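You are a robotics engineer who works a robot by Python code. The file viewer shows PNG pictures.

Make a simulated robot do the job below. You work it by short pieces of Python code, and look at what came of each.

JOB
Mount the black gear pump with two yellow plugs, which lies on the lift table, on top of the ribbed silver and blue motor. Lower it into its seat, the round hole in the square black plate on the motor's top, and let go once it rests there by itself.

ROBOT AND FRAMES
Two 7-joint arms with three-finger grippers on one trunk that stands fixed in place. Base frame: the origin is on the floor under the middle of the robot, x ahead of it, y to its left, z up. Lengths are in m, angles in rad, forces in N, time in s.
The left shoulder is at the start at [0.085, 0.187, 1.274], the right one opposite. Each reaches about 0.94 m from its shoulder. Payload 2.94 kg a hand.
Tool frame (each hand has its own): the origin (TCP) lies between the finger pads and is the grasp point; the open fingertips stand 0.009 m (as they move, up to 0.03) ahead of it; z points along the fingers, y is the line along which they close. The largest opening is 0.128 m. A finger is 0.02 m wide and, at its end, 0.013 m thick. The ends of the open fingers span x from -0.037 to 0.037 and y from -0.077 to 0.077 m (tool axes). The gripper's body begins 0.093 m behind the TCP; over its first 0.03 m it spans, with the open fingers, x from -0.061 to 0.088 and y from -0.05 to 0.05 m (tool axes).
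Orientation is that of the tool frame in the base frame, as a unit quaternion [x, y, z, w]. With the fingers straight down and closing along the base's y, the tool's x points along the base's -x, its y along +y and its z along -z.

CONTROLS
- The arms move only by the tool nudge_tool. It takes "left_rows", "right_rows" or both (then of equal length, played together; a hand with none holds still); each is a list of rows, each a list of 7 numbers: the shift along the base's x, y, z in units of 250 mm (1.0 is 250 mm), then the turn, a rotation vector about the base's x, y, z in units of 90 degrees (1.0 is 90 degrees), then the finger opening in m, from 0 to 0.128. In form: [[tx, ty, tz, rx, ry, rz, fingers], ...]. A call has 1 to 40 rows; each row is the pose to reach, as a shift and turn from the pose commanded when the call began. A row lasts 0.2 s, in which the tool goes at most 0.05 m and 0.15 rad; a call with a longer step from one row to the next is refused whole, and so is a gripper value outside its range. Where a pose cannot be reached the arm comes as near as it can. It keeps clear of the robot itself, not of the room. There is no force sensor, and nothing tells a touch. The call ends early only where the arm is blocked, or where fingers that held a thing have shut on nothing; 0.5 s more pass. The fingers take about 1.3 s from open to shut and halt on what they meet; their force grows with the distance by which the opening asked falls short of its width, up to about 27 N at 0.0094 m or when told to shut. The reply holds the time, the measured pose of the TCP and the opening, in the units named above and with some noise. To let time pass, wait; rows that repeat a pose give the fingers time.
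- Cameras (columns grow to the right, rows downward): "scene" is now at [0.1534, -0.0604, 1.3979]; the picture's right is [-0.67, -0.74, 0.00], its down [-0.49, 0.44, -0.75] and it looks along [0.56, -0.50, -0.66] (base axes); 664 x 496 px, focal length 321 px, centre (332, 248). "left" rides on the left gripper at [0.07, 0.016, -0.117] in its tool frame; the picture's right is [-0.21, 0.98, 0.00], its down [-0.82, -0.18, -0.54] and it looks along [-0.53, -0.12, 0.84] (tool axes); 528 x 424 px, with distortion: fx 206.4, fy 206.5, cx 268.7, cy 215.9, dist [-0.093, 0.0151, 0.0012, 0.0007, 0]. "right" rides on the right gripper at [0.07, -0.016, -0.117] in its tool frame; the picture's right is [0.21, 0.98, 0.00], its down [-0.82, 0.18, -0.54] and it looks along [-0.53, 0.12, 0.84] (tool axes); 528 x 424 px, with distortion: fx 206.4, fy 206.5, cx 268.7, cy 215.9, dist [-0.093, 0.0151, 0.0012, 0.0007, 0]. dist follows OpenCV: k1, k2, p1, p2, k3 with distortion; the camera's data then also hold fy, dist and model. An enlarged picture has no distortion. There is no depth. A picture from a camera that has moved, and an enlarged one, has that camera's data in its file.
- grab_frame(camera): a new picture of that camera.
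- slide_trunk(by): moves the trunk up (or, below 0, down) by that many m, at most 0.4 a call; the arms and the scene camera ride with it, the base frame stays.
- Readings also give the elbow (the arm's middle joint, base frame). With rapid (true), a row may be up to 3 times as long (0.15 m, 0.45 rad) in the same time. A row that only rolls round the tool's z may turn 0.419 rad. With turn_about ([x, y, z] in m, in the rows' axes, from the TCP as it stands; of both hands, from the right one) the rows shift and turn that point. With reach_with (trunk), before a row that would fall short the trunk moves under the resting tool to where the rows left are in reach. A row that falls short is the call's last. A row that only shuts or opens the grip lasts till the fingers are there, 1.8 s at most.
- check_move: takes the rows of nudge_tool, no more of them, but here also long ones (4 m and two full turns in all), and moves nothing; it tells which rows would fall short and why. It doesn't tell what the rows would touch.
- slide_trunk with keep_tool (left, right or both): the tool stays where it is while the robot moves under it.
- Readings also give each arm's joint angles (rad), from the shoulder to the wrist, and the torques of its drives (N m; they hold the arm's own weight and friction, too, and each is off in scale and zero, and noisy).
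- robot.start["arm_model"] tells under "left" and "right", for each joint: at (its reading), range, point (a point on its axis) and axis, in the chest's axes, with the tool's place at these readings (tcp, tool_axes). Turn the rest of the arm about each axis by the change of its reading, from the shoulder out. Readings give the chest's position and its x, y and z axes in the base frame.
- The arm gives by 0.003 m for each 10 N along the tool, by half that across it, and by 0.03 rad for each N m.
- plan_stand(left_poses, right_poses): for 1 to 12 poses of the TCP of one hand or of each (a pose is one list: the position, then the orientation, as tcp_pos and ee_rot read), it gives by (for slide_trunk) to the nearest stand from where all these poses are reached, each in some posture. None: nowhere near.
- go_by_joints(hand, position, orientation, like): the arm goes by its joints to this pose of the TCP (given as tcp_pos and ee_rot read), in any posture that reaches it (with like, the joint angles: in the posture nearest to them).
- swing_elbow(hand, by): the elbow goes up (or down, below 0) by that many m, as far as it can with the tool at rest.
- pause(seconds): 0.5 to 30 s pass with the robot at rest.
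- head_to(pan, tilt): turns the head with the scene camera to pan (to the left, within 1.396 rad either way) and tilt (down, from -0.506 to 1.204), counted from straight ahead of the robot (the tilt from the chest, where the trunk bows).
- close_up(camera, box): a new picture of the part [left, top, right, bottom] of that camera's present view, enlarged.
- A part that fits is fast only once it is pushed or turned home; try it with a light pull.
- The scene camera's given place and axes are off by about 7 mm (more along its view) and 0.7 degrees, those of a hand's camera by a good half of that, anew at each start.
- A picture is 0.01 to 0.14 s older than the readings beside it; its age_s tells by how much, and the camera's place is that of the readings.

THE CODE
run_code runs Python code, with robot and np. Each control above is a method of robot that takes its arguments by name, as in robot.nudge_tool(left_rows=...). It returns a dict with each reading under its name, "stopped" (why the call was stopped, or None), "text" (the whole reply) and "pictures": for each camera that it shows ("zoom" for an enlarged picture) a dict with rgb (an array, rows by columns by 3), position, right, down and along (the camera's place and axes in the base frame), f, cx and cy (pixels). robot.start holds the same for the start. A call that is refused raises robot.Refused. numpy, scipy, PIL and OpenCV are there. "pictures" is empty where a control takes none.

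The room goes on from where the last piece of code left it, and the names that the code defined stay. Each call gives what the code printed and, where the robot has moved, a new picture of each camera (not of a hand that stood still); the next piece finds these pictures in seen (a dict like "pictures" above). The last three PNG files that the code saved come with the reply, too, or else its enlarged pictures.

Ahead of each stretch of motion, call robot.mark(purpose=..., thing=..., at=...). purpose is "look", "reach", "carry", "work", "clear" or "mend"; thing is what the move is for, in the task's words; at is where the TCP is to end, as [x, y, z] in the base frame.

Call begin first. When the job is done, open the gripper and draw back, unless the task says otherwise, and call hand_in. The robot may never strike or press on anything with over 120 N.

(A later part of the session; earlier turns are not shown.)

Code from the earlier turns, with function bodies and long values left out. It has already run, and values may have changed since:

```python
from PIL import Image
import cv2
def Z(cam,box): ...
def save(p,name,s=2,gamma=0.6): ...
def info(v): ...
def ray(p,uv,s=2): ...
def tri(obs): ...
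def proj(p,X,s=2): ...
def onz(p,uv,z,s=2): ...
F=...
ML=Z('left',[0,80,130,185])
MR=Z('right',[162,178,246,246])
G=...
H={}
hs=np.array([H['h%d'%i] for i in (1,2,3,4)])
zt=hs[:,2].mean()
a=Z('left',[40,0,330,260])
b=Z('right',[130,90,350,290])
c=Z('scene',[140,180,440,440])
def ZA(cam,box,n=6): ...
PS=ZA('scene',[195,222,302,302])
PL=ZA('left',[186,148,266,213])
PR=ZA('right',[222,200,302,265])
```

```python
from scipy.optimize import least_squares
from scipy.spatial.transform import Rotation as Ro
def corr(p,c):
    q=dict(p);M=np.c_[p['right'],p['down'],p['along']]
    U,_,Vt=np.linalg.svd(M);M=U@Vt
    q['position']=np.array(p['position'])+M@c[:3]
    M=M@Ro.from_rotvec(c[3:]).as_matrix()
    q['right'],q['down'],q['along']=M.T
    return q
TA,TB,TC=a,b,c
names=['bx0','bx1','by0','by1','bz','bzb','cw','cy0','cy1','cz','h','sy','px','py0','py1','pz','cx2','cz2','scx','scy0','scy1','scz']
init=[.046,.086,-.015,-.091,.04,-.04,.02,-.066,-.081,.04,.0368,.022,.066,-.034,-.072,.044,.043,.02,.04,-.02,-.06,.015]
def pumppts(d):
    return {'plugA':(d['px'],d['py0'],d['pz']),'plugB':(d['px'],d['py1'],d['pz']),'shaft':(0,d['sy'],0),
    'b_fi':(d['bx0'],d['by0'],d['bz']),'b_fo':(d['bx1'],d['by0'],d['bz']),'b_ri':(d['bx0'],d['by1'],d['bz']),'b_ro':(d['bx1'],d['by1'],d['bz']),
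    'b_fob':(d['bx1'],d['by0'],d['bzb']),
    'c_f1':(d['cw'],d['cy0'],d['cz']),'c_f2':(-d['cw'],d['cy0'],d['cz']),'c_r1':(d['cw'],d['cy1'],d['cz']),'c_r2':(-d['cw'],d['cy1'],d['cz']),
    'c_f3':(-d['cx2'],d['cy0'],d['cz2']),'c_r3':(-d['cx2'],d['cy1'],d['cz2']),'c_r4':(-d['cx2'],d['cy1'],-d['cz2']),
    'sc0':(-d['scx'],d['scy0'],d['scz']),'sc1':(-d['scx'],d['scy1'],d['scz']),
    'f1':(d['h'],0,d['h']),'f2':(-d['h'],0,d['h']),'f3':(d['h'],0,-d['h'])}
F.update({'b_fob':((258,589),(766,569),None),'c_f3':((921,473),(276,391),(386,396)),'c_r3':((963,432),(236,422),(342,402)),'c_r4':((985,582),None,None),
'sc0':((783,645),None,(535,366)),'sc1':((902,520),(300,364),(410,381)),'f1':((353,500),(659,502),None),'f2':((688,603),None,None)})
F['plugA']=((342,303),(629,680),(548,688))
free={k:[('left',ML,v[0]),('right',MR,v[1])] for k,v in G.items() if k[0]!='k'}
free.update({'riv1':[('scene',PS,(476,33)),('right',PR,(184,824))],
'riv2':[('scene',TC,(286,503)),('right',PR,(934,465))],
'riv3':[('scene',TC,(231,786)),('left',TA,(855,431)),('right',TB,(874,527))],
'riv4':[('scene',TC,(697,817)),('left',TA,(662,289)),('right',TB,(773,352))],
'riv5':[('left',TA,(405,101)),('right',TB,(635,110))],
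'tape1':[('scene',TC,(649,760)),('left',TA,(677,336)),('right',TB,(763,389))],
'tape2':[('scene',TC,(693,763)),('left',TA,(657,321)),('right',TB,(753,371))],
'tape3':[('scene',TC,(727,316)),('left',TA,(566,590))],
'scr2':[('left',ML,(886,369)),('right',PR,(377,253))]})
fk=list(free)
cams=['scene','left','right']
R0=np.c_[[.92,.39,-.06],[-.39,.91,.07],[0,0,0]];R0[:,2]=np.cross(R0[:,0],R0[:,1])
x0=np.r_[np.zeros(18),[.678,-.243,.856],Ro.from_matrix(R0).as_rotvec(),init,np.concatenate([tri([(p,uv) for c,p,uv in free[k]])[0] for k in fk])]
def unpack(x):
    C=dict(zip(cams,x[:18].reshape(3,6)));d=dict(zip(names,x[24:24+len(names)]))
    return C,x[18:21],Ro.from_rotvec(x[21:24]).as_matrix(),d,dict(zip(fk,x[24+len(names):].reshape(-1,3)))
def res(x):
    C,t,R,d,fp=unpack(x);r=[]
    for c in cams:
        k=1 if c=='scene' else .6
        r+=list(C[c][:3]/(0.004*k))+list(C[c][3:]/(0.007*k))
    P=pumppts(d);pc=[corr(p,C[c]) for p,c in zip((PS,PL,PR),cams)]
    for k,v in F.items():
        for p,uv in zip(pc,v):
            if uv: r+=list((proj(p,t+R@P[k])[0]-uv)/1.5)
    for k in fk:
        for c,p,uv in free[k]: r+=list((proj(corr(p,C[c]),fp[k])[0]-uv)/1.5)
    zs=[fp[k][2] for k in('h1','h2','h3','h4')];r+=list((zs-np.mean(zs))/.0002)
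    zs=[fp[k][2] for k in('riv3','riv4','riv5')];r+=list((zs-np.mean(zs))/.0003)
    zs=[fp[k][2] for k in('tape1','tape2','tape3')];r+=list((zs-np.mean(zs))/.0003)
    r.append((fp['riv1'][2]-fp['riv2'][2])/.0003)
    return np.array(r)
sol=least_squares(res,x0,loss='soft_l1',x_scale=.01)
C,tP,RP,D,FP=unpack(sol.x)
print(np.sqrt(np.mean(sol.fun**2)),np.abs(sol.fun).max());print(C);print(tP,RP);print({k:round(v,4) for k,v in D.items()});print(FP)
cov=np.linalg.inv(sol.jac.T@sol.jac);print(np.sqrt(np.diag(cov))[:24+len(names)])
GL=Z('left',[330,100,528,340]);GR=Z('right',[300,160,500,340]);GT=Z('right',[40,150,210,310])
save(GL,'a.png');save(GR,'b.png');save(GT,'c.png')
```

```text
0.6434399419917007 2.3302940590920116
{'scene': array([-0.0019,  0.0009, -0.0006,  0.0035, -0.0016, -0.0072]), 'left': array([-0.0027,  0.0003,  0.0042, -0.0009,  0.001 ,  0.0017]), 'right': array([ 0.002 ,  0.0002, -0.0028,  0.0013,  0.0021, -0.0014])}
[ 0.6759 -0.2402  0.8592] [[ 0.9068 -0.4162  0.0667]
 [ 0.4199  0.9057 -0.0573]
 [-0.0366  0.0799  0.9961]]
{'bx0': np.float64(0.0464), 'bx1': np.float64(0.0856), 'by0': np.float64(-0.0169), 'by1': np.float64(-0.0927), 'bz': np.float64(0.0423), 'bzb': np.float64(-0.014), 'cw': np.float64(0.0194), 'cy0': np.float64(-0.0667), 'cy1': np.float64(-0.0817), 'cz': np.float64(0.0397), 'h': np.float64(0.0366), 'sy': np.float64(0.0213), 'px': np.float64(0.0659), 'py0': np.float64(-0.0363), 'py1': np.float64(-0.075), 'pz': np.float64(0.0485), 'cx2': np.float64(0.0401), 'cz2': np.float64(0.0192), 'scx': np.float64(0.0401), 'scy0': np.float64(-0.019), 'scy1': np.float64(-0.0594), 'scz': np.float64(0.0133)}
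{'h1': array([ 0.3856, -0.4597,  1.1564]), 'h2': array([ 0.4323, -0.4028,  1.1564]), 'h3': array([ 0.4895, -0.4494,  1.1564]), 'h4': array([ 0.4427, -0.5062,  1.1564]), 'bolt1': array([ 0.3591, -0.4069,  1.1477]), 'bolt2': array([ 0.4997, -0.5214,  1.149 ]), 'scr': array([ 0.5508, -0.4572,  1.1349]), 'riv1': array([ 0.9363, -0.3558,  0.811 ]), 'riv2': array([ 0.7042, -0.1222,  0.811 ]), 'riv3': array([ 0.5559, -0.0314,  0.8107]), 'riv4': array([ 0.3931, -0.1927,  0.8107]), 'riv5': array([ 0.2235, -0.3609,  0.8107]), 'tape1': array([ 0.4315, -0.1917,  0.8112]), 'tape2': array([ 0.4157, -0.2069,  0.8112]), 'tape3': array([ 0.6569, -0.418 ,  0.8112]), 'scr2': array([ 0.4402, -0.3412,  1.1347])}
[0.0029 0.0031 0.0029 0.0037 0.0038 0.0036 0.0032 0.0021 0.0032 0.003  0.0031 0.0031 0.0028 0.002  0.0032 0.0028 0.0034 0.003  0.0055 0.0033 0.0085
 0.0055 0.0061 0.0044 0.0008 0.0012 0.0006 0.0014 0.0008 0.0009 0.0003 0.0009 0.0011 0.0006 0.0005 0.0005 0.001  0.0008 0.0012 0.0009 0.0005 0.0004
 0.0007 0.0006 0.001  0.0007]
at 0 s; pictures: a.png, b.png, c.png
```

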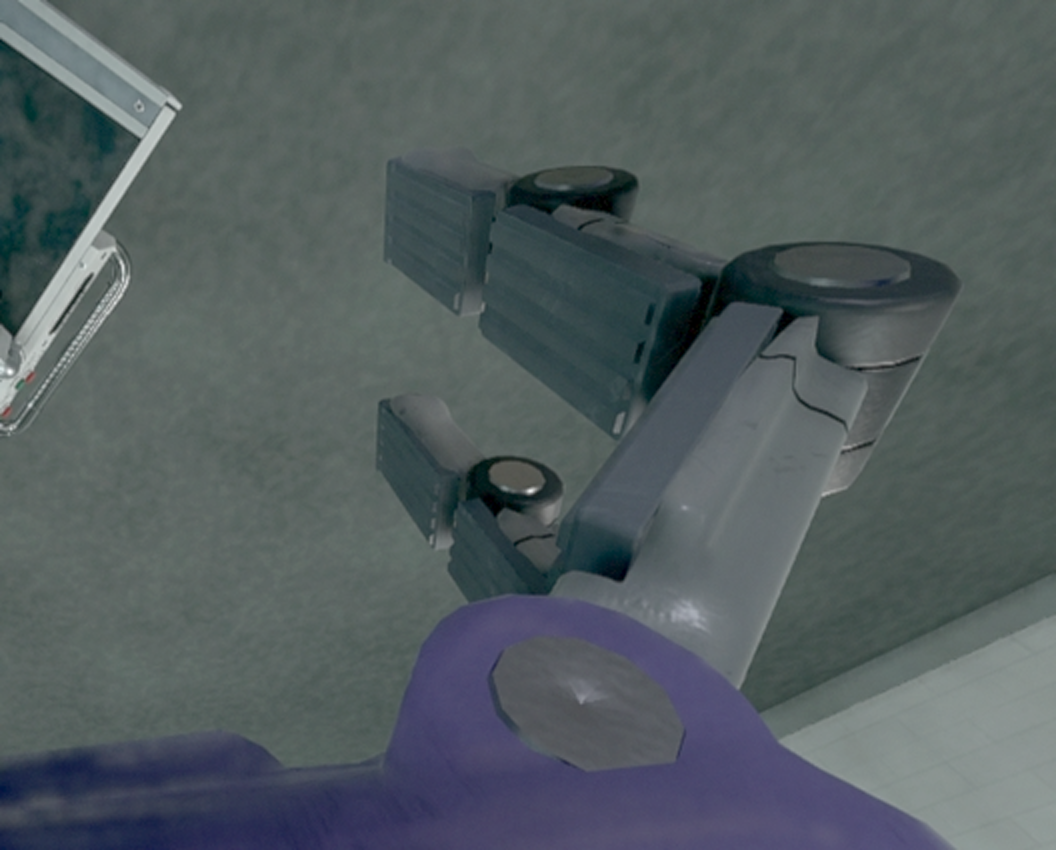

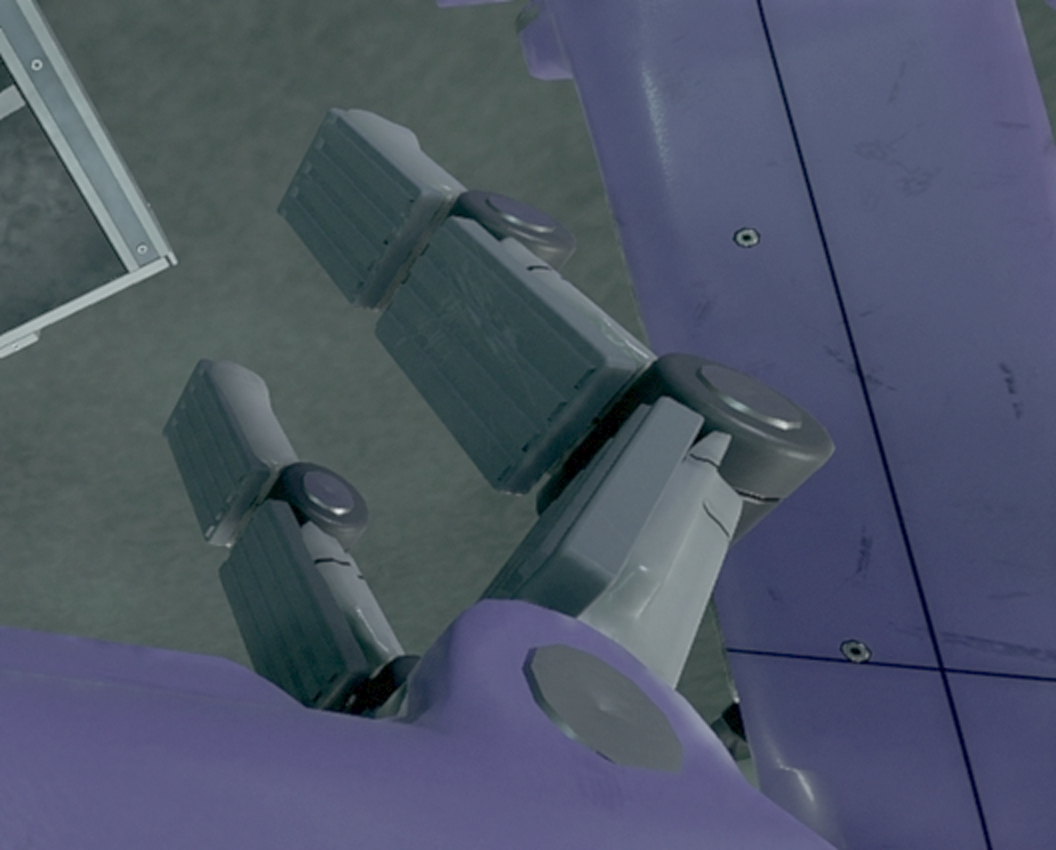

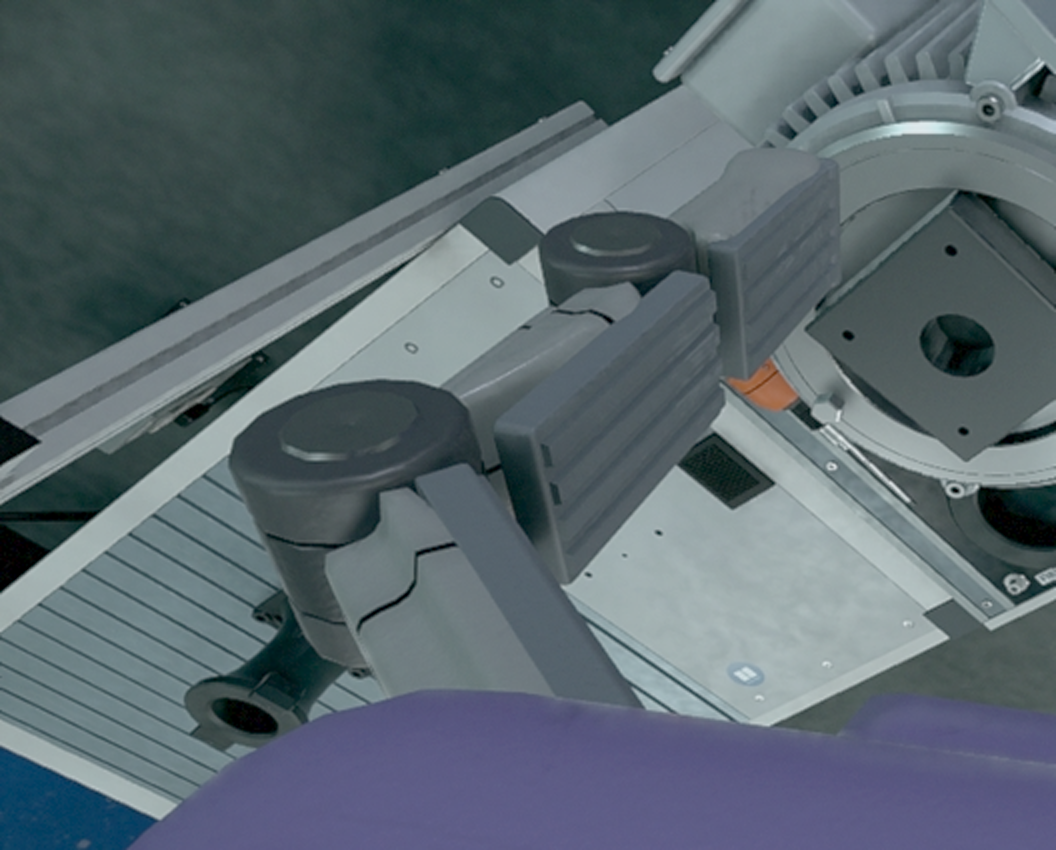

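```python
S=robot.start
def pose(r,h): return np.array(r[h+'_tcp_pos']),Ro.from_quat(r[h+'_ee_rot']).as_matrix()
def intool(p,t,R):
    q=dict(p);q['position']=R.T@(np.array(p['position'])-t)
    for k in('right','down','along'):q[k]=R.T@np.array(p[k])
    return q
gl=intool(GL,*pose(S,'left'));gr=intool(GR,*pose(S,'right'));gt=intool(GT,*pose(S,'right'))
for k,v in {'tipA+':((389,161),(333,110)),'tipA-':((386,260),(278,210)),'padA-':((458,315),(358,306)),'pad2end-':((617,437),(500,491)),'kn1':((574,178),(521,215)),'kn2':((842,265),(752,396)),'base':((585,698),(606,712)),'tipB+':((381,401),(203,361)),'tipB-':((377,466),(163,432)),'knB':((517,475),(327,492))}.items():
    print(k,*tri([(gl,v[0]),(gr,v[1])]))
def onpl(p,uv,n,c,s=2):
    o,d=ray(p,uv,s);n=np.array(n,float);return o+d*(c-o@n)/(d@n)
print('thumb',[onpl(gt,u,[0,1,0],-.064) for u in((835,165),(838,283),(742,250),(748,378),(535,432),(568,583))])
pc=[corr(p,C[c]) for p,c in zip((PS,PL,PR),cams)]
toP=lambda X:RP.T@(X-tP)
print('bolt',toP(tri([(pc[1],(245,450)),(pc[2],(333,418))])[0]))
print('pilot',[toP(onpl(pc[0],u,RP[:,1],RP[:,1]@tP+.002)) for u in((500,632),(626,750),(460,675),(585,793))])
print('flange',[toP(onpl(pc[0],u,RP[:,1],RP[:,1]@tP)) for u in((340,462),(690,566),(319,490),(398,790))])
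print('flange back',[toP(onpl(pc[0],u,RP[:,2],RP[:,2]@tP+.0435)) for u in((375,428),(722,530))])
print('body top',[toP(tri([(pc[0],a_),(pc[2],b_)])[0]) for a_,b_ in (((812,367),(402,487)),)])
print('ring',[onz(corr(TA,C['left']),u,.84) for u in((636,715),(595,684),(595,753),(666,715))])
Q=lambda R:Ro.from_matrix(R).as_quat().tolist()
RL_P=np.c_[[-1,0,0],[0,1,0],[0,0,-1]].astype(float)
RR_P=np.c_[[-1,0,0],[0,0,1],[0,1,0]].astype(float)
gL=tP+RP@[0,-.041,.032];RgL=RP@RL_P
print(gL)
print(robot.plan_stand(left_poses=[list(gL)+Q(RgL)])['text'])
seat=np.mean([FP['h%d'%i] for i in(1,2,3,4)],0);print(seat)
def Rseat(deg):
    a=np.radians(deg);X=np.array([np.cos(a),np.sin(a),0]);Y=np.array([0,0,-1.]);return np.c_[X,Y,np.cross(X,Y)]
for dg in(50.6,-39.4,140.6,-129.4):
    print(dg,robot.plan_stand(right_poses=[list(seat+[0,0,z])+Q(Rseat(dg)@RR_P) for z in(.05,.11)])['text'])
```

```text
tipA+ [0.026  0.075  0.0365] [0.0012 0.0012]
tipA- [0.0007 0.0772 0.0413] [0.0006 0.0006]
padA- [0.0016 0.0778 0.005 ] [0.0003 0.0003]
pad2end- [-0.0038  0.0851 -0.0322] [0.0005 0.0005]
kn1 [0.023  0.0993 0.0099] [0.0011 0.0011]
kn2 [ 0.0161  0.1158 -0.026 ] [0.0001 0.0001]
base [ 0.026   0.0387 -0.0886] [0.0022 0.0022]
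tipB+ [-0.0395  0.0758  0.0379] [0.0001 0.0001]
tipB- [-0.064   0.0757  0.039 ] [0.0003 0.0003]
knB [-0.0456  0.0965  0.0067] [0.0007 0.0007]
thumb [array([ 0.0101, -0.064 ,  0.0046]), array([-0.0081, -0.064 ,  0.0043]), array([ 0.0109, -0.064 , -0.022 ]), array([-0.0057, -0.064 , -0.0233]), array([ 0.0125, -0.064 , -0.0568]), array([-0.0041, -0.064 , -0.0573])]
bolt [-0.033  -0.0867  0.0179]
pilot [array([0.0067, 0.002 , 0.0168]), array([-0.0174,  0.002 , -0.0034]), array([0.0189, 0.002 , 0.0021]), array([-0.0052,  0.002 , -0.0186])]
flange [array([ 0.0378, -0.    ,  0.045 ]), array([-0.0387,  0.    ,  0.046 ]), array([0.0447, 0.    , 0.0363]), array([ 0.0441, -0.    , -0.0379])]
flange back [array([ 0.0401, -0.0123,  0.0435]), array([-0.0359, -0.0131,  0.0435])]
body top [array([-0.0206, -0.0638,  0.0408])]
ring [array([ 0.8347, -0.3869,  0.84  ]), array([ 0.7769, -0.4217,  0.84  ]), array([ 0.8832, -0.4685,  0.84  ]), array([ 0.8436, -0.3468,  0.84  ])]
[ 0.6951 -0.2792  0.8878]
by: None
[ 0.4375 -0.4545  1.1564]
50.6 by: 0.0
-39.4 by: 0.0
140.6 by: 0.0
-129.4 by: 0.0
at 0 s; pictures: scene
```

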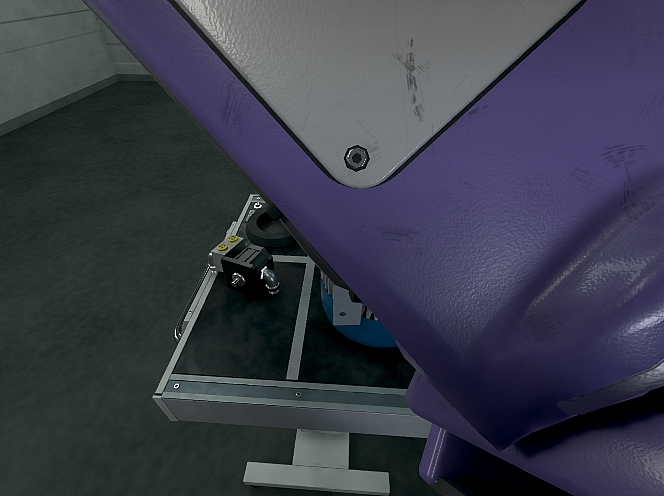

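```python
rv=lambda v:Ro.from_rotvec(np.radians(v)).as_matrix()
for t in (10,15,20,25,30,40,50):
    R=RP@rv([0,-t,0])@RL_P
    g=tP+RP@[0,-.041,.03]
    print('left pick tilt',t,R[:,2],robot.plan_stand(left_poses=[list(g)+Q(R)])['text'],robot.plan_stand(left_poses=[list(g)+Q(R),list(g+[0,0,.1])+Q(R)])['text'])
print('right pick',robot.plan_stand(right_poses=[list(gL)+Q(RgL)])['text'])
for dg in(50.6,-39.4,140.6,-129.4):
    print('left place',dg,robot.plan_stand(left_poses=[list(seat+[0,0,z])+Q(Rseat(dg)@RR_P) for z in(.05,.09)])['text'])
for th in (0,20,45):
  for sg in (1,-1):
    z=np.array([0,np.sin(np.radians(th)),-np.cos(np.radians(th))]);y=np.array([sg,0,0.]);R=RP@np.c_[np.cross(y,z),y,z]
    print('right block',th,sg,robot.plan_stand(right_poses=[list(tP+RP@[.066,-.055,.05])+Q(R)])['text'])
```

```text
left pick tilt 10 [ 0.0918  0.1293 -0.9873] by: None by: None
left pick tilt 15 [ 0.1703  0.164  -0.9716] by: None by: None
left pick tilt 20 [ 0.2475  0.1975 -0.9486] by: None by: None
left pick tilt 25 [ 0.3228  0.2294 -0.9182] by: None by: None
left pick tilt 30 [ 0.3957  0.2596 -0.881 ] by: None by: None
left pick tilt 40 [ 0.5318  0.3138 -0.7866] by: None by: None
left pick tilt 50 [ 0.6518  0.3585 -0.6683] by: None by: None
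right pick by: -0.3
left place 50.6 by: None
left place -39.4 by: None
left place 140.6 by: None
left place -129.4 by: None
right block 0 1 by: -0.3
right block 0 -1 by: -0.3
right block 20 1 by: None
right block 20 -1 by: None
right block 45 1 by: None
right block 45 -1 by: None
at 0 s; pictures: scene
```

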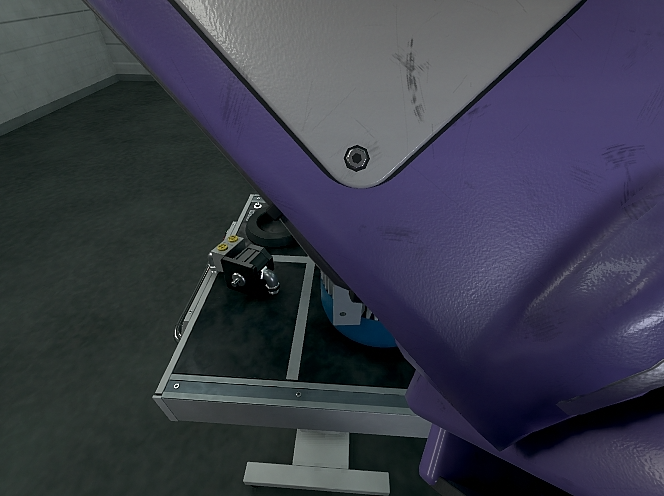

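```python
AM=S['arm_model']
def chest(r): return np.array(r['chest position']),np.array(r['chest axes']).T
CH0=chest(S)
def rot(ax,a):
    x,y,z=ax;K=np.array([[0,-z,y],[z,0,-x],[-y,x,0]]);return np.eye(3)+np.sin(a)*K+(1-np.cos(a))*K@K
AMn={h:dict(at=np.array(m['at']),P=np.array(m['point']),A=np.array(m['axis'])/np.linalg.norm(m['axis'],axis=1)[:,None],tcp=np.array(m['tcp']),T=np.array(m['tool_axes']).T,lo=np.array(m['range'])[:,0],hi=np.array(m['range'])[:,1]) for h,m in AM.items()}
def fk(h,q,ch=CH0,full=False):
    m=AMn[h];R=ch[1].copy();t=ch[0].copy();P=[];A=[]
    for i in range(7):
        p=m['P'][i];P.append(R@p+t);A.append(R@m['A'][i])
        Ri=rot(m['A'][i],q[i]-m['at'][i]);t=t+R@(p-Ri@p);R=R@Ri
    if full: return R@m['tcp']+t,R@m['T'],np.array(P),np.array(A)
    return R@m['tcp']+t,R@m['T']
def ik(h,p,R,q0,ch=CH0,it=120,mg=0.0):
    m=AMn[h];q=np.array(q0,float)
    for k in range(it):
        t,Rt,P,A=fk(h,q,ch,True)
        e=np.r_[p-t,.3*Ro.from_matrix(R@Rt.T).as_rotvec()]
        if np.linalg.norm(e)<1e-4:break
        J=np.r_[np.cross(A,t-P).T,.3*A.T]
        dq=J.T@np.linalg.solve(J@J.T+1e-4*np.eye(6),e)
        bl=((q>=m['hi']-mg-1e-6)&(dq>0))|((q<=m['lo']+mg+1e-6)&(dq<0))
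        if bl.any():
            J[:,bl]=0;dq=J.T@np.linalg.solve(J@J.T+1e-4*np.eye(6),e)
        dq*=min(1,.3/np.abs(dq).max());q=np.clip(q+dq,m['lo']+mg,m['hi']-mg)
    return q,np.linalg.norm(e)
qL0=np.array(S['left_joint angles']);qR0=np.array(S['right_joint angles'])
print(fk('right',qR0,full=True)[2],fk('right',qR0),fk('left',qL0))
q,e=ik('right',gL,RgL,qR0);print(q,e,fk('right',q,full=True)[2])
def row(p,R,op,p0,R0): return list((np.array(p)-p0)/.25)+list(Ro.from_matrix(R@R0.T).as_rotvec()/(np.pi/2))+[op]
pR0,RR0=pose(S,'right');pL0,RL0=pose(S,'left')
print(robot.check_move(right_rows=[row([.6,-.3,1.3],RgL,.128,pR0,RR0),row(gL+[0,0,.1],RgL,.128,pR0,RR0),row(gL,RgL,.128,pR0,RR0)],left_rows=[[0,1,0,0,0,0,.128]]*3)['text'])
```

```text
[[ 0.0591 -0.1262  1.2434]
 [ 0.0834 -0.1871  1.2754]
 [ 0.1631 -0.146   1.3376]
 [ 0.3447 -0.0729  1.5037]
 [ 0.3216 -0.1574  1.5734]
 [ 0.2309 -0.3434  1.6702]
 [ 0.2309 -0.3432  1.6153]] (array([ 0.2311, -0.3429,  1.4323]), array([[-1.    ,  0.0006,  0.0009],
       [ 0.0006,  1.    ,  0.0024],
       [-0.0009,  0.0024, -1.    ]])) (array([ 0.5326, -0.0753,  1.39  ]), array([[-0.9999,  0.0003,  0.001 ],
       [ 0.0003,  1.    ,  0.0019],
       [-0.001 ,  0.0019, -0.9999]]))
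[1.7508 0.0319 1.6523 0.9976 1.8961 1.6023 2.0462] 2.410345697889639e-06 [[ 0.0591 -0.1262  1.2434]
 [ 0.0882 -0.1917  1.2573]
 [ 0.187  -0.1584  1.2251]
 [ 0.4288 -0.11    1.1536]
 [ 0.5312 -0.1523  1.1377]
 [ 0.7109 -0.2927  1.1249]
 [ 0.7073 -0.2896  1.0701]]
right hand would fall short: row 2, 3 (row 2: the arm would meet the robot's body; short by 0.21 m and 0.0 rad; another posture of the arm reaches the last pose; with reach_with the robot looks for a place from which the rows are in reach)
at 0 s; pictures: scene
```

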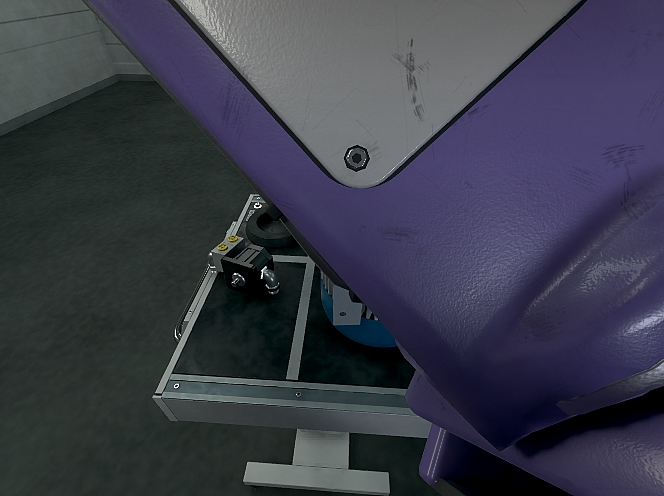

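```python
gtc=corr(gt,C['right']);glc=corr(gl,C['left']);grc=corr(gr,C['right'])
print('thumb',np.array([onpl(gtc,u,[0,1,0],-.064) for u in((835,165),(838,283),(742,250),(748,378),(712,285),(724,400),(535,432),(568,583))]))
for xx in (.009,.011,.013):
    print(xx,np.array([onpl(gtc,u,[1,0,0],xx) for u in((617,237),(541,245),(694,245),(347,425),(231,450),(466,415),(835,162),(745,150))])[:,1:].round(4).tolist())
for k,v in {'tipA+':((389,161),(333,110)),'tipA-':((386,260),(278,210)),'padA-':((458,315),(358,306)),'pad2end-':((617,437),(500,491)),'kn1':((574,178),(521,215)),'kn2':((842,265),(752,396)),'base':((585,698),(606,712)),'tipB+':((381,401),(203,361)),'tipB-':((377,466),(163,432)),'knB':((517,475),(327,492))}.items():
    print(k,*tri([(glc,v[0]),(grc,v[1])]))
mlc=corr(ML,C['left']);mrc=corr(MR,C['right'])
circ={'inner':([(200,135),(290,114),(450,150),(600,247),(780,470),(807,590),(780,682)],[(250,108),(470,51),(700,101),(860,240),(921,430),(850,610),(650,716)]),
'line':([(23,200),(70,60),(240,6),(540,108),(883,610),(850,732),(690,801),(80,380)],[(1013,400),(985,580),(880,710),(640,796),(400,745),(950,215)]),
'hole':([(339,430),(375,396),(509,512),(472,549),(460,427),(385,513)],[(409,440),(490,378),(605,478),(525,542),(570,408),(445,511)])}
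for k,(a_,b_) in circ.items():
    def f(x):
        P=np.array([onz(mlc,u,x[2]) for u in a_]+[onz(mrc,u,x[2]) for u in b_]);return np.linalg.norm(P[:,:2]-x[:2],axis=1)-x[3]
    s_=least_squares(f,[.437,-.455,1.14,.08]);print(k,s_.x,np.abs(s_.fun).max())
print(np.array([Rseat(50.7).T@(onz(mrc,G[k][1],seat[2])-seat) for k in('k1','k2','k3','k4')]))
for k in('bolt1','bolt2'):
    d=FP[k]-seat;print(k,np.hypot(*d[:2]),np.degrees(np.arctan2(d[1],d[0])),d[2])
GT2=Z('left',[70,200,220,350]);save(GT2,'a.png')
```

```text
thumb [[ 0.0094 -0.064   0.0072]
 [-0.0096 -0.064   0.007 ]
 [ 0.0102 -0.064  -0.0205]
 [-0.007  -0.064  -0.0218]
 [ 0.0096 -0.064  -0.0277]
 [-0.006  -0.064  -0.0278]
 [ 0.0119 -0.064  -0.0568]
 [-0.0054 -0.064  -0.0572]]
0.009 [[-0.0776, -0.0207], [-0.0831, -0.0251], [-0.0699, -0.0194], [-0.0792, -0.0564], [-0.0841, -0.061], [-0.0724, -0.053], [-0.0647, 0.009], [-0.0761, 0.0072]]
0.011 [[-0.0757, -0.0238], [-0.0809, -0.0281], [-0.0682, -0.0226], [-0.0772, -0.0584], [-0.0819, -0.0628], [-0.0705, -0.0551], [-0.0631, 0.0049], [-0.0742, 0.0032]]
0.013 [[-0.0737, -0.027], [-0.0788, -0.0311], [-0.0665, -0.0257], [-0.0752, -0.0604], [-0.0797, -0.0647], [-0.0687, -0.0573], [-0.0616, 0.0008], [-0.0722, -0.0008]]
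tipA+ [ 0.0373  0.0554 -0.0022] [0.0003 0.0003]
tipA- [0.0187 0.0567 0.0007] [0.0003 0.0003]
padA- [ 0.0214  0.055  -0.0295] [0.0001 0.0001]
pad2end- [ 0.0206  0.0566 -0.0597] [0.0001 0.0001]
kn1 [ 0.0382  0.067  -0.0303] [0.0001 0.0001]
kn2 [ 0.0388  0.0671 -0.0635] [0.0002 0.0002]
base [ 0.0387  0.0276 -0.0961] [0. 0.]
tipB+ [-0.0118  0.0562 -0.0008] [0.0001 0.0001]
tipB- [-0.0311  0.0567  0.0013] [0.0001 0.0001]
knB [-0.0122  0.0683 -0.0284] [0.0001 0.0001]
inner [ 0.437  -0.4547  1.1383  0.0753] 0.0016707936953952868
line [ 0.4373 -0.4556  1.1381  0.0954] 0.0024420319027096543
hole [ 0.4375 -0.4545  1.1563  0.0182] 0.0008566103326044967
[[-0.0516  0.      0.0528]
 [ 0.0507  0.      0.0524]
 [ 0.0512  0.     -0.0511]
 [-0.0519  0.     -0.0503]]
bolt1 0.09181919231576355 148.73057714274344 -0.008719131093678278
bolt2 0.09132101480203704 -47.090320852385624 -0.007447948357624634
at 0 s; pictures: a.png
```

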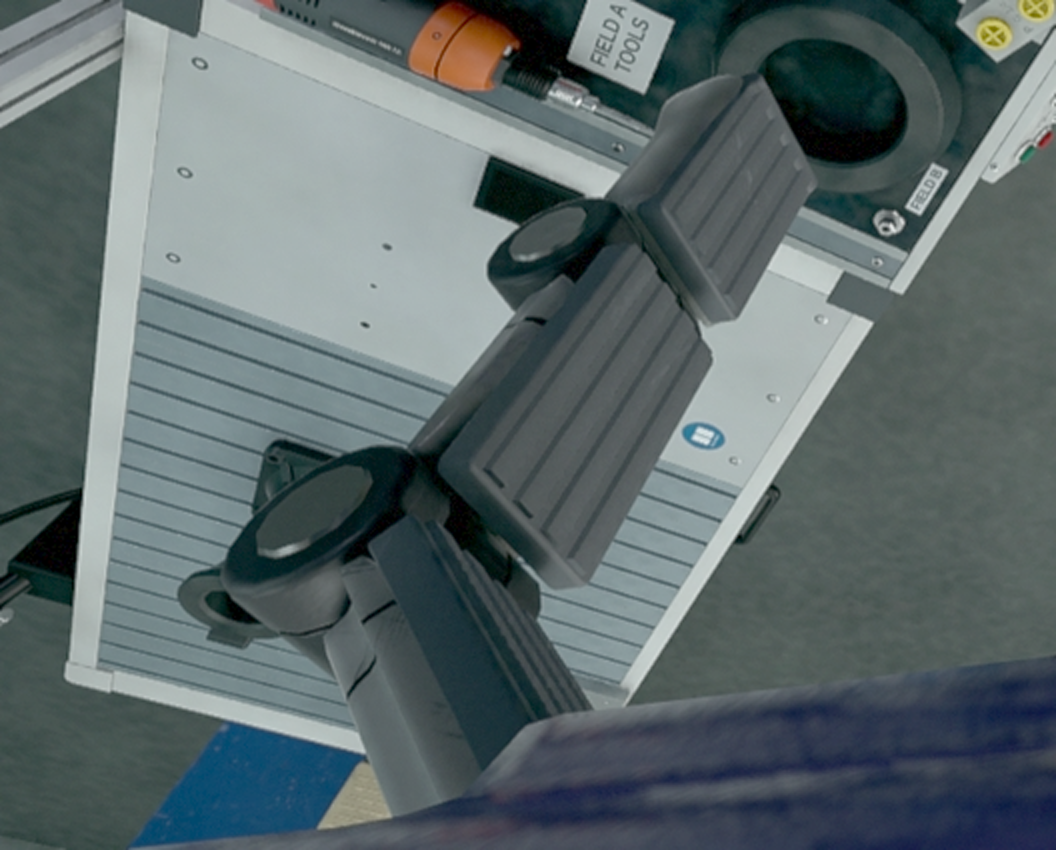

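```python
RQ_P=np.c_[[1,0,0],[0,-1,0],[0,0,-1]].astype(float)
for t in (-10,-5,0,5,10,15,20,30):
    R=RP@rv([0,t,0])@RQ_P;g=tP+RP@[.065,-.055,.015]
    w=g-R[:,2]*.238
    print(t,w,robot.plan_stand(right_poses=[list(g)+Q(R)])['text'])
Rf=np.c_[[0,0,-1],[0,1,0],[1,0,0]].astype(float)
for z in (1.3,1.1,.9,.7):
    print(z,[(x,robot.plan_stand(right_poses=[[x+.238,-.25,z]+Q(Rf)])['by']) for x in (.66,.7,.74,.78,.82,.86,.9,.95)])
tac=corr(TA,C['left']);tbc=corr(TB,C['right']);tcc=corr(TC,C['scene'])
print('foot',tri([(mlc,(1003,150)),(pc[2],(691,116))]),tri([(mlc,(795,42)),(tbc,(633,461))]),tri([(mlc,(902,292)),(pc[2],(428,160))]))
print('foot2',onz(tbc,(483,296),1.08),onz(tbc,(418,222),1.08),'box',onz(tbc,(134,303),1.08),onz(tbc,(235,190),1.08))
print('cabinet',tri([(tac,(201,645)),(gtc if False else corr(GT,C['right']),(497,197))]))
```

```text
-10 [ 0.7369 -0.2944  1.1024] by: -0.3
-5 [ 0.7558 -0.2859  1.1043] by: -0.3
0 [ 0.7746 -0.2772  1.1044] by: -0.3
5 [ 0.7934 -0.2685  1.1028] by: -0.3
10 [ 0.8119 -0.2597  1.0993] by: None
15 [ 0.83   -0.2509  1.0941] by: None
20 [ 0.8475 -0.2422  1.0872] by: None
30 [ 0.8804 -0.2254  1.0683] by: None
1.3 [(0.66, -0.1), (0.7, -0.1), (0.74, -0.1), (0.78, None), (0.82, None), (0.86, None), (0.9, None), (0.95, None)]
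1.1 [(0.66, -0.1), (0.7, -0.3), (0.74, -0.3), (0.78, -0.3), (0.82, None), (0.86, None), (0.9, None), (0.95, None)]
0.9 [(0.66, -0.2), (0.7, -0.3), (0.74, -0.4), (0.78, -0.4), (0.82, -0.4), (0.86, None), (0.9, None), (0.95, None)]
0.7 [(0.66, -0.4), (0.7, -0.4), (0.74, None), (0.78, None), (0.82, -0.4), (0.86, None), (0.9, None), (0.95, None)]
foot (array([ 0.4037, -0.289 ,  1.1252]), array([0.0001, 0.0001])) (array([ 0.3745, -0.324 ,  1.1254]), array([0.0003, 0.0003])) (array([ 0.4249, -0.3347,  1.1228]), array([0.0004, 0.0004]))
foot2 [ 0.3122 -0.4265  1.08  ] [ 0.2793 -0.4656  1.08  ] box [ 0.36   -0.6235  1.08  ] [ 0.2841 -0.563   1.08  ]
cabinet (array([ 0.6209, -0.9236,  0.8065]), array([0.0036, 0.0036]))
at 0 s; pictures: scene
```

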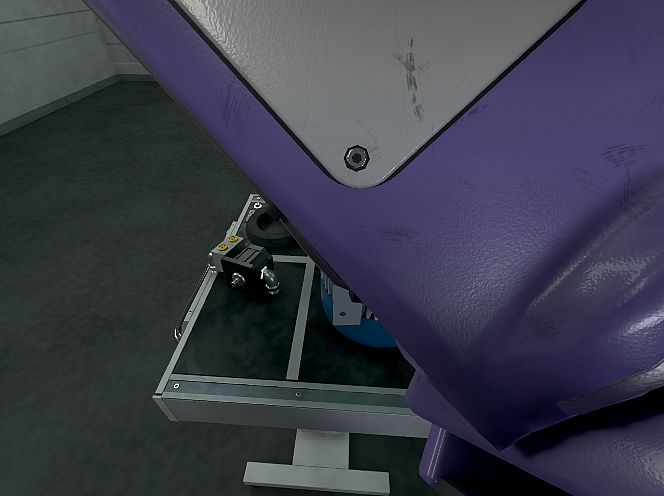

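```python
import time
t0=time.time()
def bis(o,d):
    d=np.array(d,float);d/=np.linalg.norm(d)
    y=np.cross([0,0,1.],d);y/=np.linalg.norm(y);R=np.c_[np.cross(y,d),y,d]
    lo,hi=.5,1.2;by=None
    for i in range(8):
        m=(lo+hi)/2;b_=robot.plan_stand(right_poses=[list(np.array(o)+d*m)+Q(R)])['by']
        if b_ is None:hi=m
        else:lo=m;by=b_
    return np.array(o)+d*lo,by
for z in (1.4,1.3,1.2,1.1,1.0,.9,.8):
    print(z,bis([.1,-.19,z],[1,0,0]),round(time.time()-t0))
AR=Z('right',[290,0,528,400]);save(AR,'a.png')
im=np.array(Image.open('a.png'));P=fk('left',qL0,full=True)[2]
for u in proj(corr(AR,C['right']),P[:5]):
    if abs(u).max()<3000:cv2.circle(im,tuple(u.astype(int)),6,(255,0,0),-1)
Image.fromarray(im).save('a.png');info(AR);print((P-AR['position'])@AR['along'])
```

```text
1.4 (array([ 0.9746, -0.19  ,  1.4   ]), 0.0) 1
1.3 (array([ 1.002, -0.19 ,  1.3  ]), -0.1) 2
1.2 (array([ 1.0211, -0.19  ,  1.2   ]), -0.2) 3
1.1 (array([ 1.0484, -0.19  ,  1.1   ]), -0.3) 4
1.0 (array([ 1.0785, -0.19  ,  1.    ]), -0.4) 4
0.9 (array([ 1.0949, -0.19  ,  0.9   ]), -0.4) 5
0.8 (array([ 1.0922, -0.19  ,  0.8   ]), -0.4) 6
{'position': [0.16, -0.3598, 1.5505], 'right': [-0.2145, 0.9767, -0.0002], 'down': [0.8209, 0.1804, 0.5417], 'along': [0.5291, 0.1161, -0.8405], 'f': 188.8, 'cx': 238.6, 'cy': 230.3, 'age_s': 0.043, 'rgb': (425, 528, 3)}
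[0.261  0.2578 0.2584 0.2507 0.2263 0.1648 0.2111]
at 0 s; pictures: scene, a.png
```

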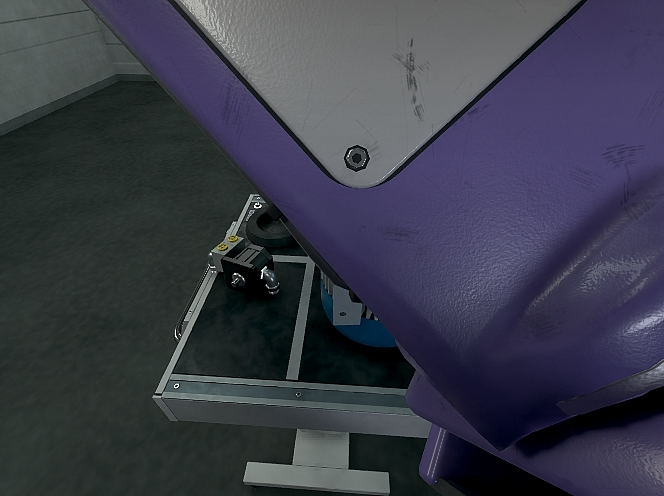

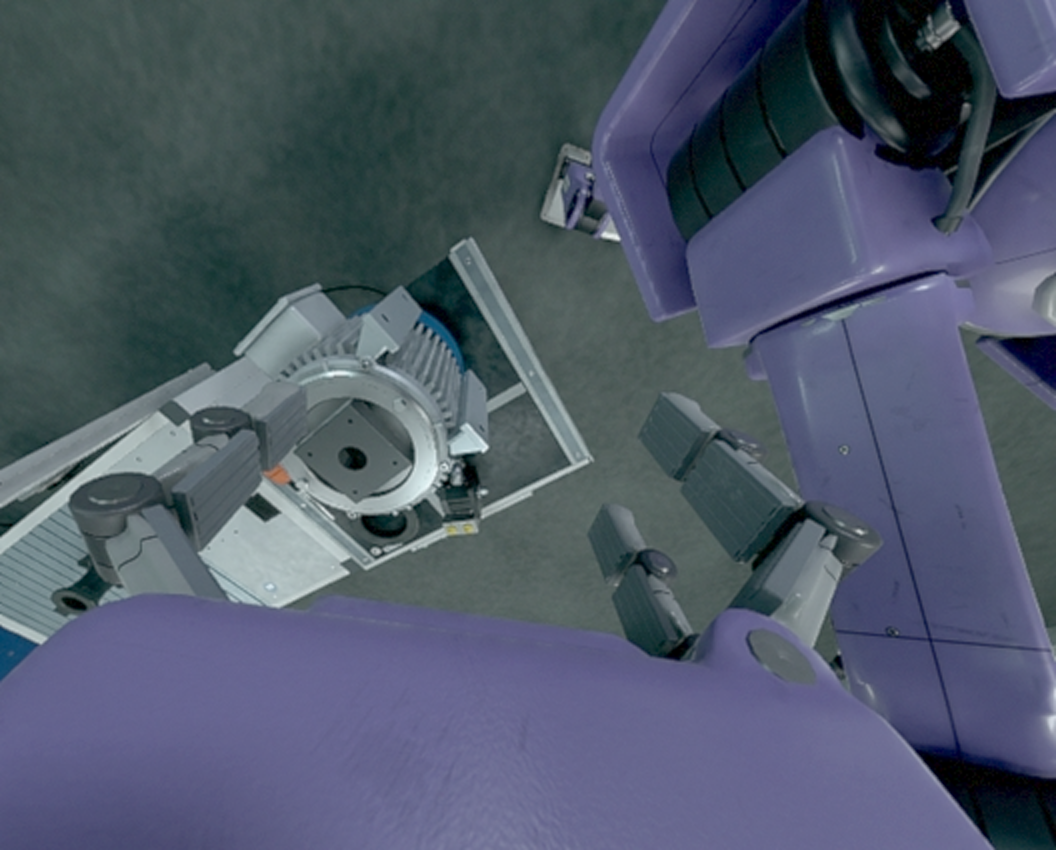

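```python
from scipy.spatial.transform import Slerp
def ease(n,r=.25):
    t=(np.arange(n)+.5)/n;v=np.minimum(1,np.minimum(t,1-t)/r);s=np.cumsum(v);return s/s[-1]
def line(p0,R0,p1,R1,o0,o1,n,r=.25):
    w=Ro.from_matrix(R1@R0.T).as_rotvec()
    return [[float(x) for x in list((np.array(p1)-p0)*s/.25)+list(w*s/(np.pi/2))+[o0+(o1-o0)*s]] for s in ease(n,r)]
def steps(rows):
    r=np.r_[np.zeros((1,7)),rows];Rr=Ro.from_rotvec(r[:,3:6]*np.pi/2)
    return np.linalg.norm(np.diff(r[:,:3],axis=0),axis=1).max()*.25,(Rr[1:]*Rr[:-1].inv()).magnitude().max()
TILT=10
gP=np.array([.066,-.0548,.0166]);RG_P=rv([0,TILT,0])@RQ_P
g=tP+RP@gP;Rg=RP@RG_P;print(g,Rg)
print(Ro.from_matrix(Rg@RR0.T).as_rotvec())
pL1=pL0+[0,.2,0];RL1=rv([0,0,-55])@rv([0,-12,0])@RL0
for p1 in ([.66,-.27,1.27],[.64,-.27,1.27]):
    rr=line(pR0,RR0,p1,Rg,.128,.11,24,.2);lr=line(pL0,RL0,pL1,RL1,.128,.128,16);lr+= [lr[-1]]*8
    print(steps(rr),steps(lr),robot.check_move(right_rows=rr,left_rows=lr)['text'])
    q=qR0
    for r_ in rr:
        q,e=ik('right',pR0+np.array(r_[:3])*.25,Ro.from_rotvec(np.array(r_[3:6])*np.pi/2).as_matrix()@RR0,q)
    print(q,e,fk('right',q,full=True)[2][[3,5]])
Rs=Rseat(-39.3);ps_=seat+Rs@gP;Rts=Rs@RG_P;print(ps_,Rts)
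ex=[row(ps_+[.12,.1,.06],Rts,.11,pR0,RR0),row(ps_+[0,0,.06],Rts,.11,pR0,RR0),row(ps_,Rts,.11,pR0,RR0),row(ps_-Rts[:,2]*.09,Rts,.11,pR0,RR0)]
print(robot.check_move(right_rows=rr+ex,left_rows=lr+[lr[-1]]*len(ex))['text'])
pp,RR=fk('right',q)
for r_ in line(pp,RR,ps_,Rts,0,0,20):
    q,e=ik('right',pp+np.array(r_[:3])*.25,Ro.from_rotvec(np.array(r_[3:6])*np.pi/2).as_matrix()@RR,q)
print(q,e,fk('right',q,full=True)[2][[3,5]])
```

```text
[ 0.7597 -0.2631  0.8689] [[ 0.8815  0.4162 -0.2231]
 [ 0.4235 -0.9057 -0.0165]
 [-0.209  -0.0799 -0.9746]]
[-0.3089  0.045  -2.6891]
(np.float64(0.02422207595822333), np.float64(0.1409376119335169)) (np.float64(0.01666666666666669), np.float64(0.08173080050401979)) right hand would fall short: row 8, 9, 10, 11, 12, 13, 14, 15, 16, 17, 18, 19, 20, 21, 22, 23, 24 (row 8: the arm would meet the robot's body; short by 0.014 m and 0.087 rad; the last pose is in reach with the trunk moved by -0.05 m; with reach_with the robot looks for a place from which the rows are in reach)
[2.2392 0.129  1.204  2.0474 1.0387 2.0071 3.002 ] 0.4309959605575051 [[ 0.4281 -0.088   1.3537]
 [ 0.3623 -0.3711  1.525 ]]
(np.float64(0.023264112840786357), np.float64(0.1409376119335169)) (np.float64(0.01666666666666669), np.float64(0.08173080050401979)) right hand would fall short: row 8, 9, 10, 11, 12, 13, 14, 15, 16, 17, 18, 19, 20, 21, 22, 23, 24 (row 8: the arm would meet the robot's body; short by 0.014 m and 0.087 rad; the last pose is in reach with the trunk moved by -0.05 m; with reach_with the robot looks for a place from which the rows are in reach)
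[2.2302 0.1312 1.1755 2.0792 1.0012 2.0071 3.002 ] 0.4168336566753752 [[ 0.429  -0.0891  1.3514]
 [ 0.3504 -0.3671  1.5257]]
[ 0.4991 -0.4835  1.2112] [[ 0.6521  0.     -0.7581]
 [-0.7581  0.     -0.6521]
 [ 0.      1.      0.    ]]
right hand would fall short: row 8, 9, 10, 11, 12, 13, 14, 15, 16, 17, 18, 19, 20, 21, 22, 23, 24, 25, 26, 27, 28 (row 8: the arm would meet the robot's body; short by 0.014 m and 0.087 rad; another posture of the arm reaches the last pose; with reach_with the robot looks for a place from which the rows are in reach)
code9:26: RuntimeWarning: divide by zero encountered in scalar divide
  dq*=min(1,.3/np.abs(dq).max());q=np.clip(q+dq,m['lo']+mg,m['hi']-mg)
[ 2.3288  1.038  -2.5656  1.2816 -1.4869  2.0071  0.9647] 0.1151356225506842 [[ 0.3838 -0.3588  1.3971]
 [ 0.6654 -0.3333  1.2129]]
at 0 s; pictures: scene
```

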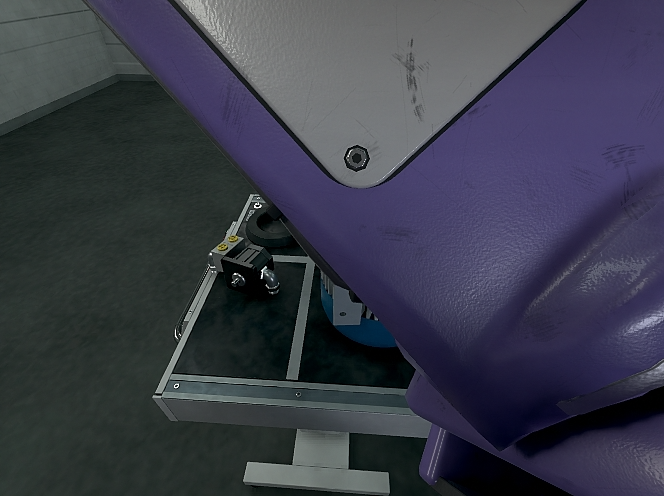

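```python
def poses_rows(P,p0,R0): return [[float(x) for x in row(p,R,o,p0,R0)] for p,R,o in P]
def track(h,P,q,ch=CH0,show=0):
    worst=0
    for i,(p,R,o) in enumerate(P):
        q,e=ik(h,np.array(p),R,q,ch);worst=max(worst,e)
        if show and i%show==0: print(i,q.round(2),round(e,4),fk(h,q,ch,True)[2][3])
    print('end',q.round(2),worst,fk(h,q,ch,True)[2][[3,5]]);return q
for p1 in ([.68,-.27,1.27],[.68,-.28,1.24]):
    n=30;P1=[(pR0+(np.array(p1)-pR0)*s,rv([0,0,205*u])@RR0,.128-.018*s) for s,u in zip(ease(n,.2),ease(n,.17))]
    rr=poses_rows(P1,pR0,RR0);lr=line(pL0,RL0,pL1,RL1,.128,.128,16);lr+=[lr[-1]]*(n-16)
    print(steps(rr),robot.check_move(right_rows=rr,left_rows=lr)['text'])
    q1=track('right',P1,qR0,show=5)
print(robot.check_move(right_rows=rr+ex,left_rows=lr+[lr[-1]]*len(ex))['text'])
def seg(a,b,n,r=.25):
    w=Ro.from_matrix(b[1]@a[1].T).as_rotvec()
    return [(np.array(a[0])+(np.array(b[0])-a[0])*s,Ro.from_rotvec(w*s).as_matrix()@a[1],a[2]+(b[2]-a[2])*s) for s in ease(n,r)]
q2=track('right',seg(P1[-1],(ps_,Rts,.1),20),q1,show=4)
track('right',seg((ps_,Rts,.1),(ps_-Rts[:,2]*.09,Rts,.1),5),q2)
```

```text
(np.float64(0.020158063764216645), np.float64(0.14368045141418012)) right hand would fall short: row 25, 26, 27, 28, 29, 30 (row 25: the arm would meet the robot's body; short by 0.007 m and 2.443 rad; another posture of the arm reaches the last pose; with reach_with the robot looks for a place from which the rows are in reach)
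0 [2.68 0.17 1.05 1.93 0.55 2.01 1.11] 0.0 [ 0.3432 -0.0708  1.5043]
5 [2.71 0.07 1.24 1.93 0.64 1.97 0.86] 0.0 [ 0.3321 -0.0369  1.4968]
10 [ 2.74 -0.01  1.52  1.85  0.81  1.9   0.46] 0.0 [ 0.3238 -0.012   1.4875]
15 [ 2.75 -0.    1.77  1.7   0.93  1.81  0.03] 0.0 [ 0.3281 -0.0152  1.4852]
20 [ 2.71  0.08  1.98  1.45  0.99  1.72 -0.43] 0.0 [ 0.3479 -0.0414  1.4808]
25 [ 2.62  0.2   2.13  1.12  0.99  1.68 -0.89] 0.0 [ 0.3795 -0.0867  1.4644]
end [ 2.58  0.25  2.18  0.99  0.99  1.68 -1.04] 7.609993433713218e-05 [[ 0.3906 -0.1048  1.4554]
 [ 0.6801 -0.27    1.508 ]]
(np.float64(0.020555825917891787), np.float64(0.14368045141418012)) right hand would fall short: row 25, 26, 27, 28, 29, 30 (row 25: the arm would meet the robot's body; short by 0.008 m and 2.443 rad; another posture of the arm reaches the last pose; with reach_with the robot looks for a place from which the rows are in reach)
0 [2.68 0.17 1.05 1.93 0.55 2.01 1.11] 0.0 [ 0.3433 -0.0709  1.5042]
5 [2.71 0.07 1.24 1.94 0.65 1.96 0.85] 0.0 [ 0.3334 -0.0371  1.4955]
10 [ 2.73 -0.01  1.53  1.88  0.82  1.88  0.45] 0.0 [ 0.3269 -0.0122  1.4841]
15 [ 2.73 -0.    1.78  1.73  0.95  1.78  0.01] 0.0 [ 0.3328 -0.015   1.4794]
20 [ 2.69  0.07  1.99  1.5   1.01  1.68 -0.46] 0.0 [ 0.3536 -0.0405  1.4726]
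25 [ 2.59  0.19  2.14  1.18  1.01  1.62 -0.93] 0.0 [ 0.385  -0.0842  1.4542]
end [ 2.55  0.23  2.19  1.06  1.    1.62 -1.08] 6.926833026268157e-05 [[ 0.3957 -0.1014  1.4449]
 [ 0.6801 -0.28    1.478 ]]
right hand would fall short: row 25, 26, 27, 28, 29, 30, 31, 32, 33, 34 (row 25: the arm would meet the robot's body; short by 0.008 m and 2.443 rad; another posture of the arm reaches the last pose; with reach_with the robot looks for a place from which the rows are in reach)
0 [ 2.55  0.23  2.18  1.06  1.    1.62 -1.07] 0.0 [ 0.3955 -0.0996  1.4444]
4 [ 2.52  0.1   2.07  1.18  0.89  1.55 -0.97] 0.0 [ 0.3938 -0.0609  1.4218]
8 [ 2.36 -0.05  1.89  1.28  0.69  1.48 -0.74] 0.0 [ 0.4024 -0.0254  1.3556]
12 [ 2.12 -0.09  1.72  1.31  0.49  1.48 -0.46] 0.0 [ 0.4185 -0.0333  1.2724]
16 [ 1.88 -0.01  1.6   1.25  0.33  1.56 -0.19] 0.0 [ 0.4314 -0.0815  1.1975]
end [ 1.82  0.03  1.58  1.23  0.29  1.59 -0.12] 2.529608494643956e-05 [[ 0.4333 -0.0998  1.1803]
 [ 0.6796 -0.3283  1.2112]]
end [ 1.86  0.11  1.57  0.83  0.28  1.9  -0.06] 2.5279140000939264e-05 [[ 0.443  -0.1252  1.2011]
 [ 0.7478 -0.2696  1.2113]]
at 0 s; pictures: scene
```

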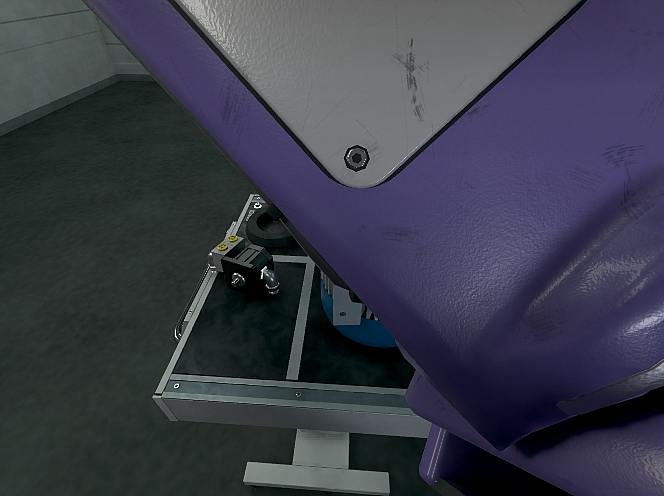

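```python
def poses_rows(P,p0,R0):
    out=[];prev=np.zeros(3)
    for p,R,o in P:
        w=Ro.from_matrix(R@R0.T).as_rotvec();a=np.linalg.norm(w)
        if a>1e-6:
            w2=w*(a-2*np.pi)/a
            if np.linalg.norm(w2-prev)<np.linalg.norm(w-prev):w=w2
        prev=w;out.append([float(x) for x in list((np.array(p)-p0)/.25)+list(w/(np.pi/2))+[o]])
    return out
p1=np.array([.69,-.27,1.25]);n=30
P1=[(pR0+(p1-pR0)*s,rv([0,0,205*u])@RR0,.128-.018*s) for s,u in zip(ease(n,.2),ease(n,.17))]
rr=poses_rows(P1,pR0,RR0)
print(steps(rr),robot.check_move(right_rows=rr,left_rows=lr)['text'])
def chk(PX):
    P=P1[2::3]+PX;r_=poses_rows(P,pR0,RR0);l_=lr[2::3]+[lr[-1]]*len(PX)
    print(robot.check_move(right_rows=r_,left_rows=l_)['text'])
chk(seg(P1[-1],(ps_+[0,0,.06],Rts,.1),6,.01)+[(ps_,Rts,.1),(ps_-Rts[:,2]*.08,Rts,.1)])
for by in (-.2,-.25,-.3):
  for dp in (0,15,30):
    Rc=rv([0,dp,0]);sh0=np.array([.085,0,1.274]);sh=sh0+[-by*.245,0,by]
    T=lambda p,R:(Rc.T@(p-sh)+sh0,Rc.T@R,.11)
    print(by,dp,end=' ')
    chk(seg(P1[-1],T(g-Rg[:,2]*.08,Rg),5,.01)+[T(g,Rg)])
```

```text
(np.float64(0.02083634061628341), np.float64(0.14368045141418012)) every row is in reach
right hand would fall short: row 14, 15, 16, 17, 18 (row 14: the arm would meet the robot's body; short by 0.032 m and 0.244 rad; another posture of the arm reaches the last pose; with reach_with the robot looks for a place from which the rows are in reach)
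-0.2 0 right hand would fall short: row 11, 12, 13, 14, 15, 16 (row 11: the arm would meet the robot's body; short by 0.021 m and 0.035 rad; another posture of the arm reaches the last pose; with reach_with the robot looks for a place from which the rows are in reach)
-0.2 15 right hand would fall short: row 12, 13, 14, 15, 16 (row 12: the arm would meet the robot's body; short by 0.014 m and 0.0 rad; another posture of the arm reaches the last pose; with reach_with the robot looks for a place from which the rows are in reach)
-0.2 30 right hand would fall short: row 15 (row 15: the arm is stretched; short by 0.018 m and 0.017 rad; the last pose is in reach with the trunk moved by -0.05 m; with reach_with the robot looks for a place from which the rows are in reach)
-0.25 0 right hand would fall short: row 11, 12, 13, 14, 15, 16 (row 11: the arm would meet the robot's body; short by 0.012 m and 0.052 rad; another posture of the arm reaches the last pose; with reach_with the robot looks for a place from which the rows are in reach)
-0.25 15 right hand would fall short: row 14, 15, 16 (row 14: the arm would meet the robot's body; short by 0.021 m and 0.0 rad; another posture of the arm reaches the last pose; with reach_with the robot looks for a place from which the rows are in reach)
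-0.25 30 right hand would fall short: row 15 (row 15: the arm is stretched; short by 0.007 m and 0.0 rad; another posture of the arm reaches the last pose; with reach_with the robot looks for a place from which the rows are in reach)
-0.3 0 right hand would fall short: row 11, 12, 13, 14, 15, 16 (row 11: the arm would meet the robot's body; short by 0.003 m and 0.035 rad; another posture of the arm reaches the last pose; with reach_with the robot looks for a place from which the rows are in reach)
-0.3 15 right hand would fall short: row 15 (row 15: the arm would meet the robot's body; short by 0.032 m and 0.0 rad; another posture of the arm reaches the last pose; with reach_with the robot looks for a place from which the rows are in reach)
-0.3 30 right hand would fall short: row 15 (row 15: joint 6 at its end (1 is at the shoulder); short by 0.006 m and 0.0 rad; another posture of the arm reaches the last pose; with reach_with the robot looks for a place from which the rows are in reach)
at 0 s; pictures: scene
```

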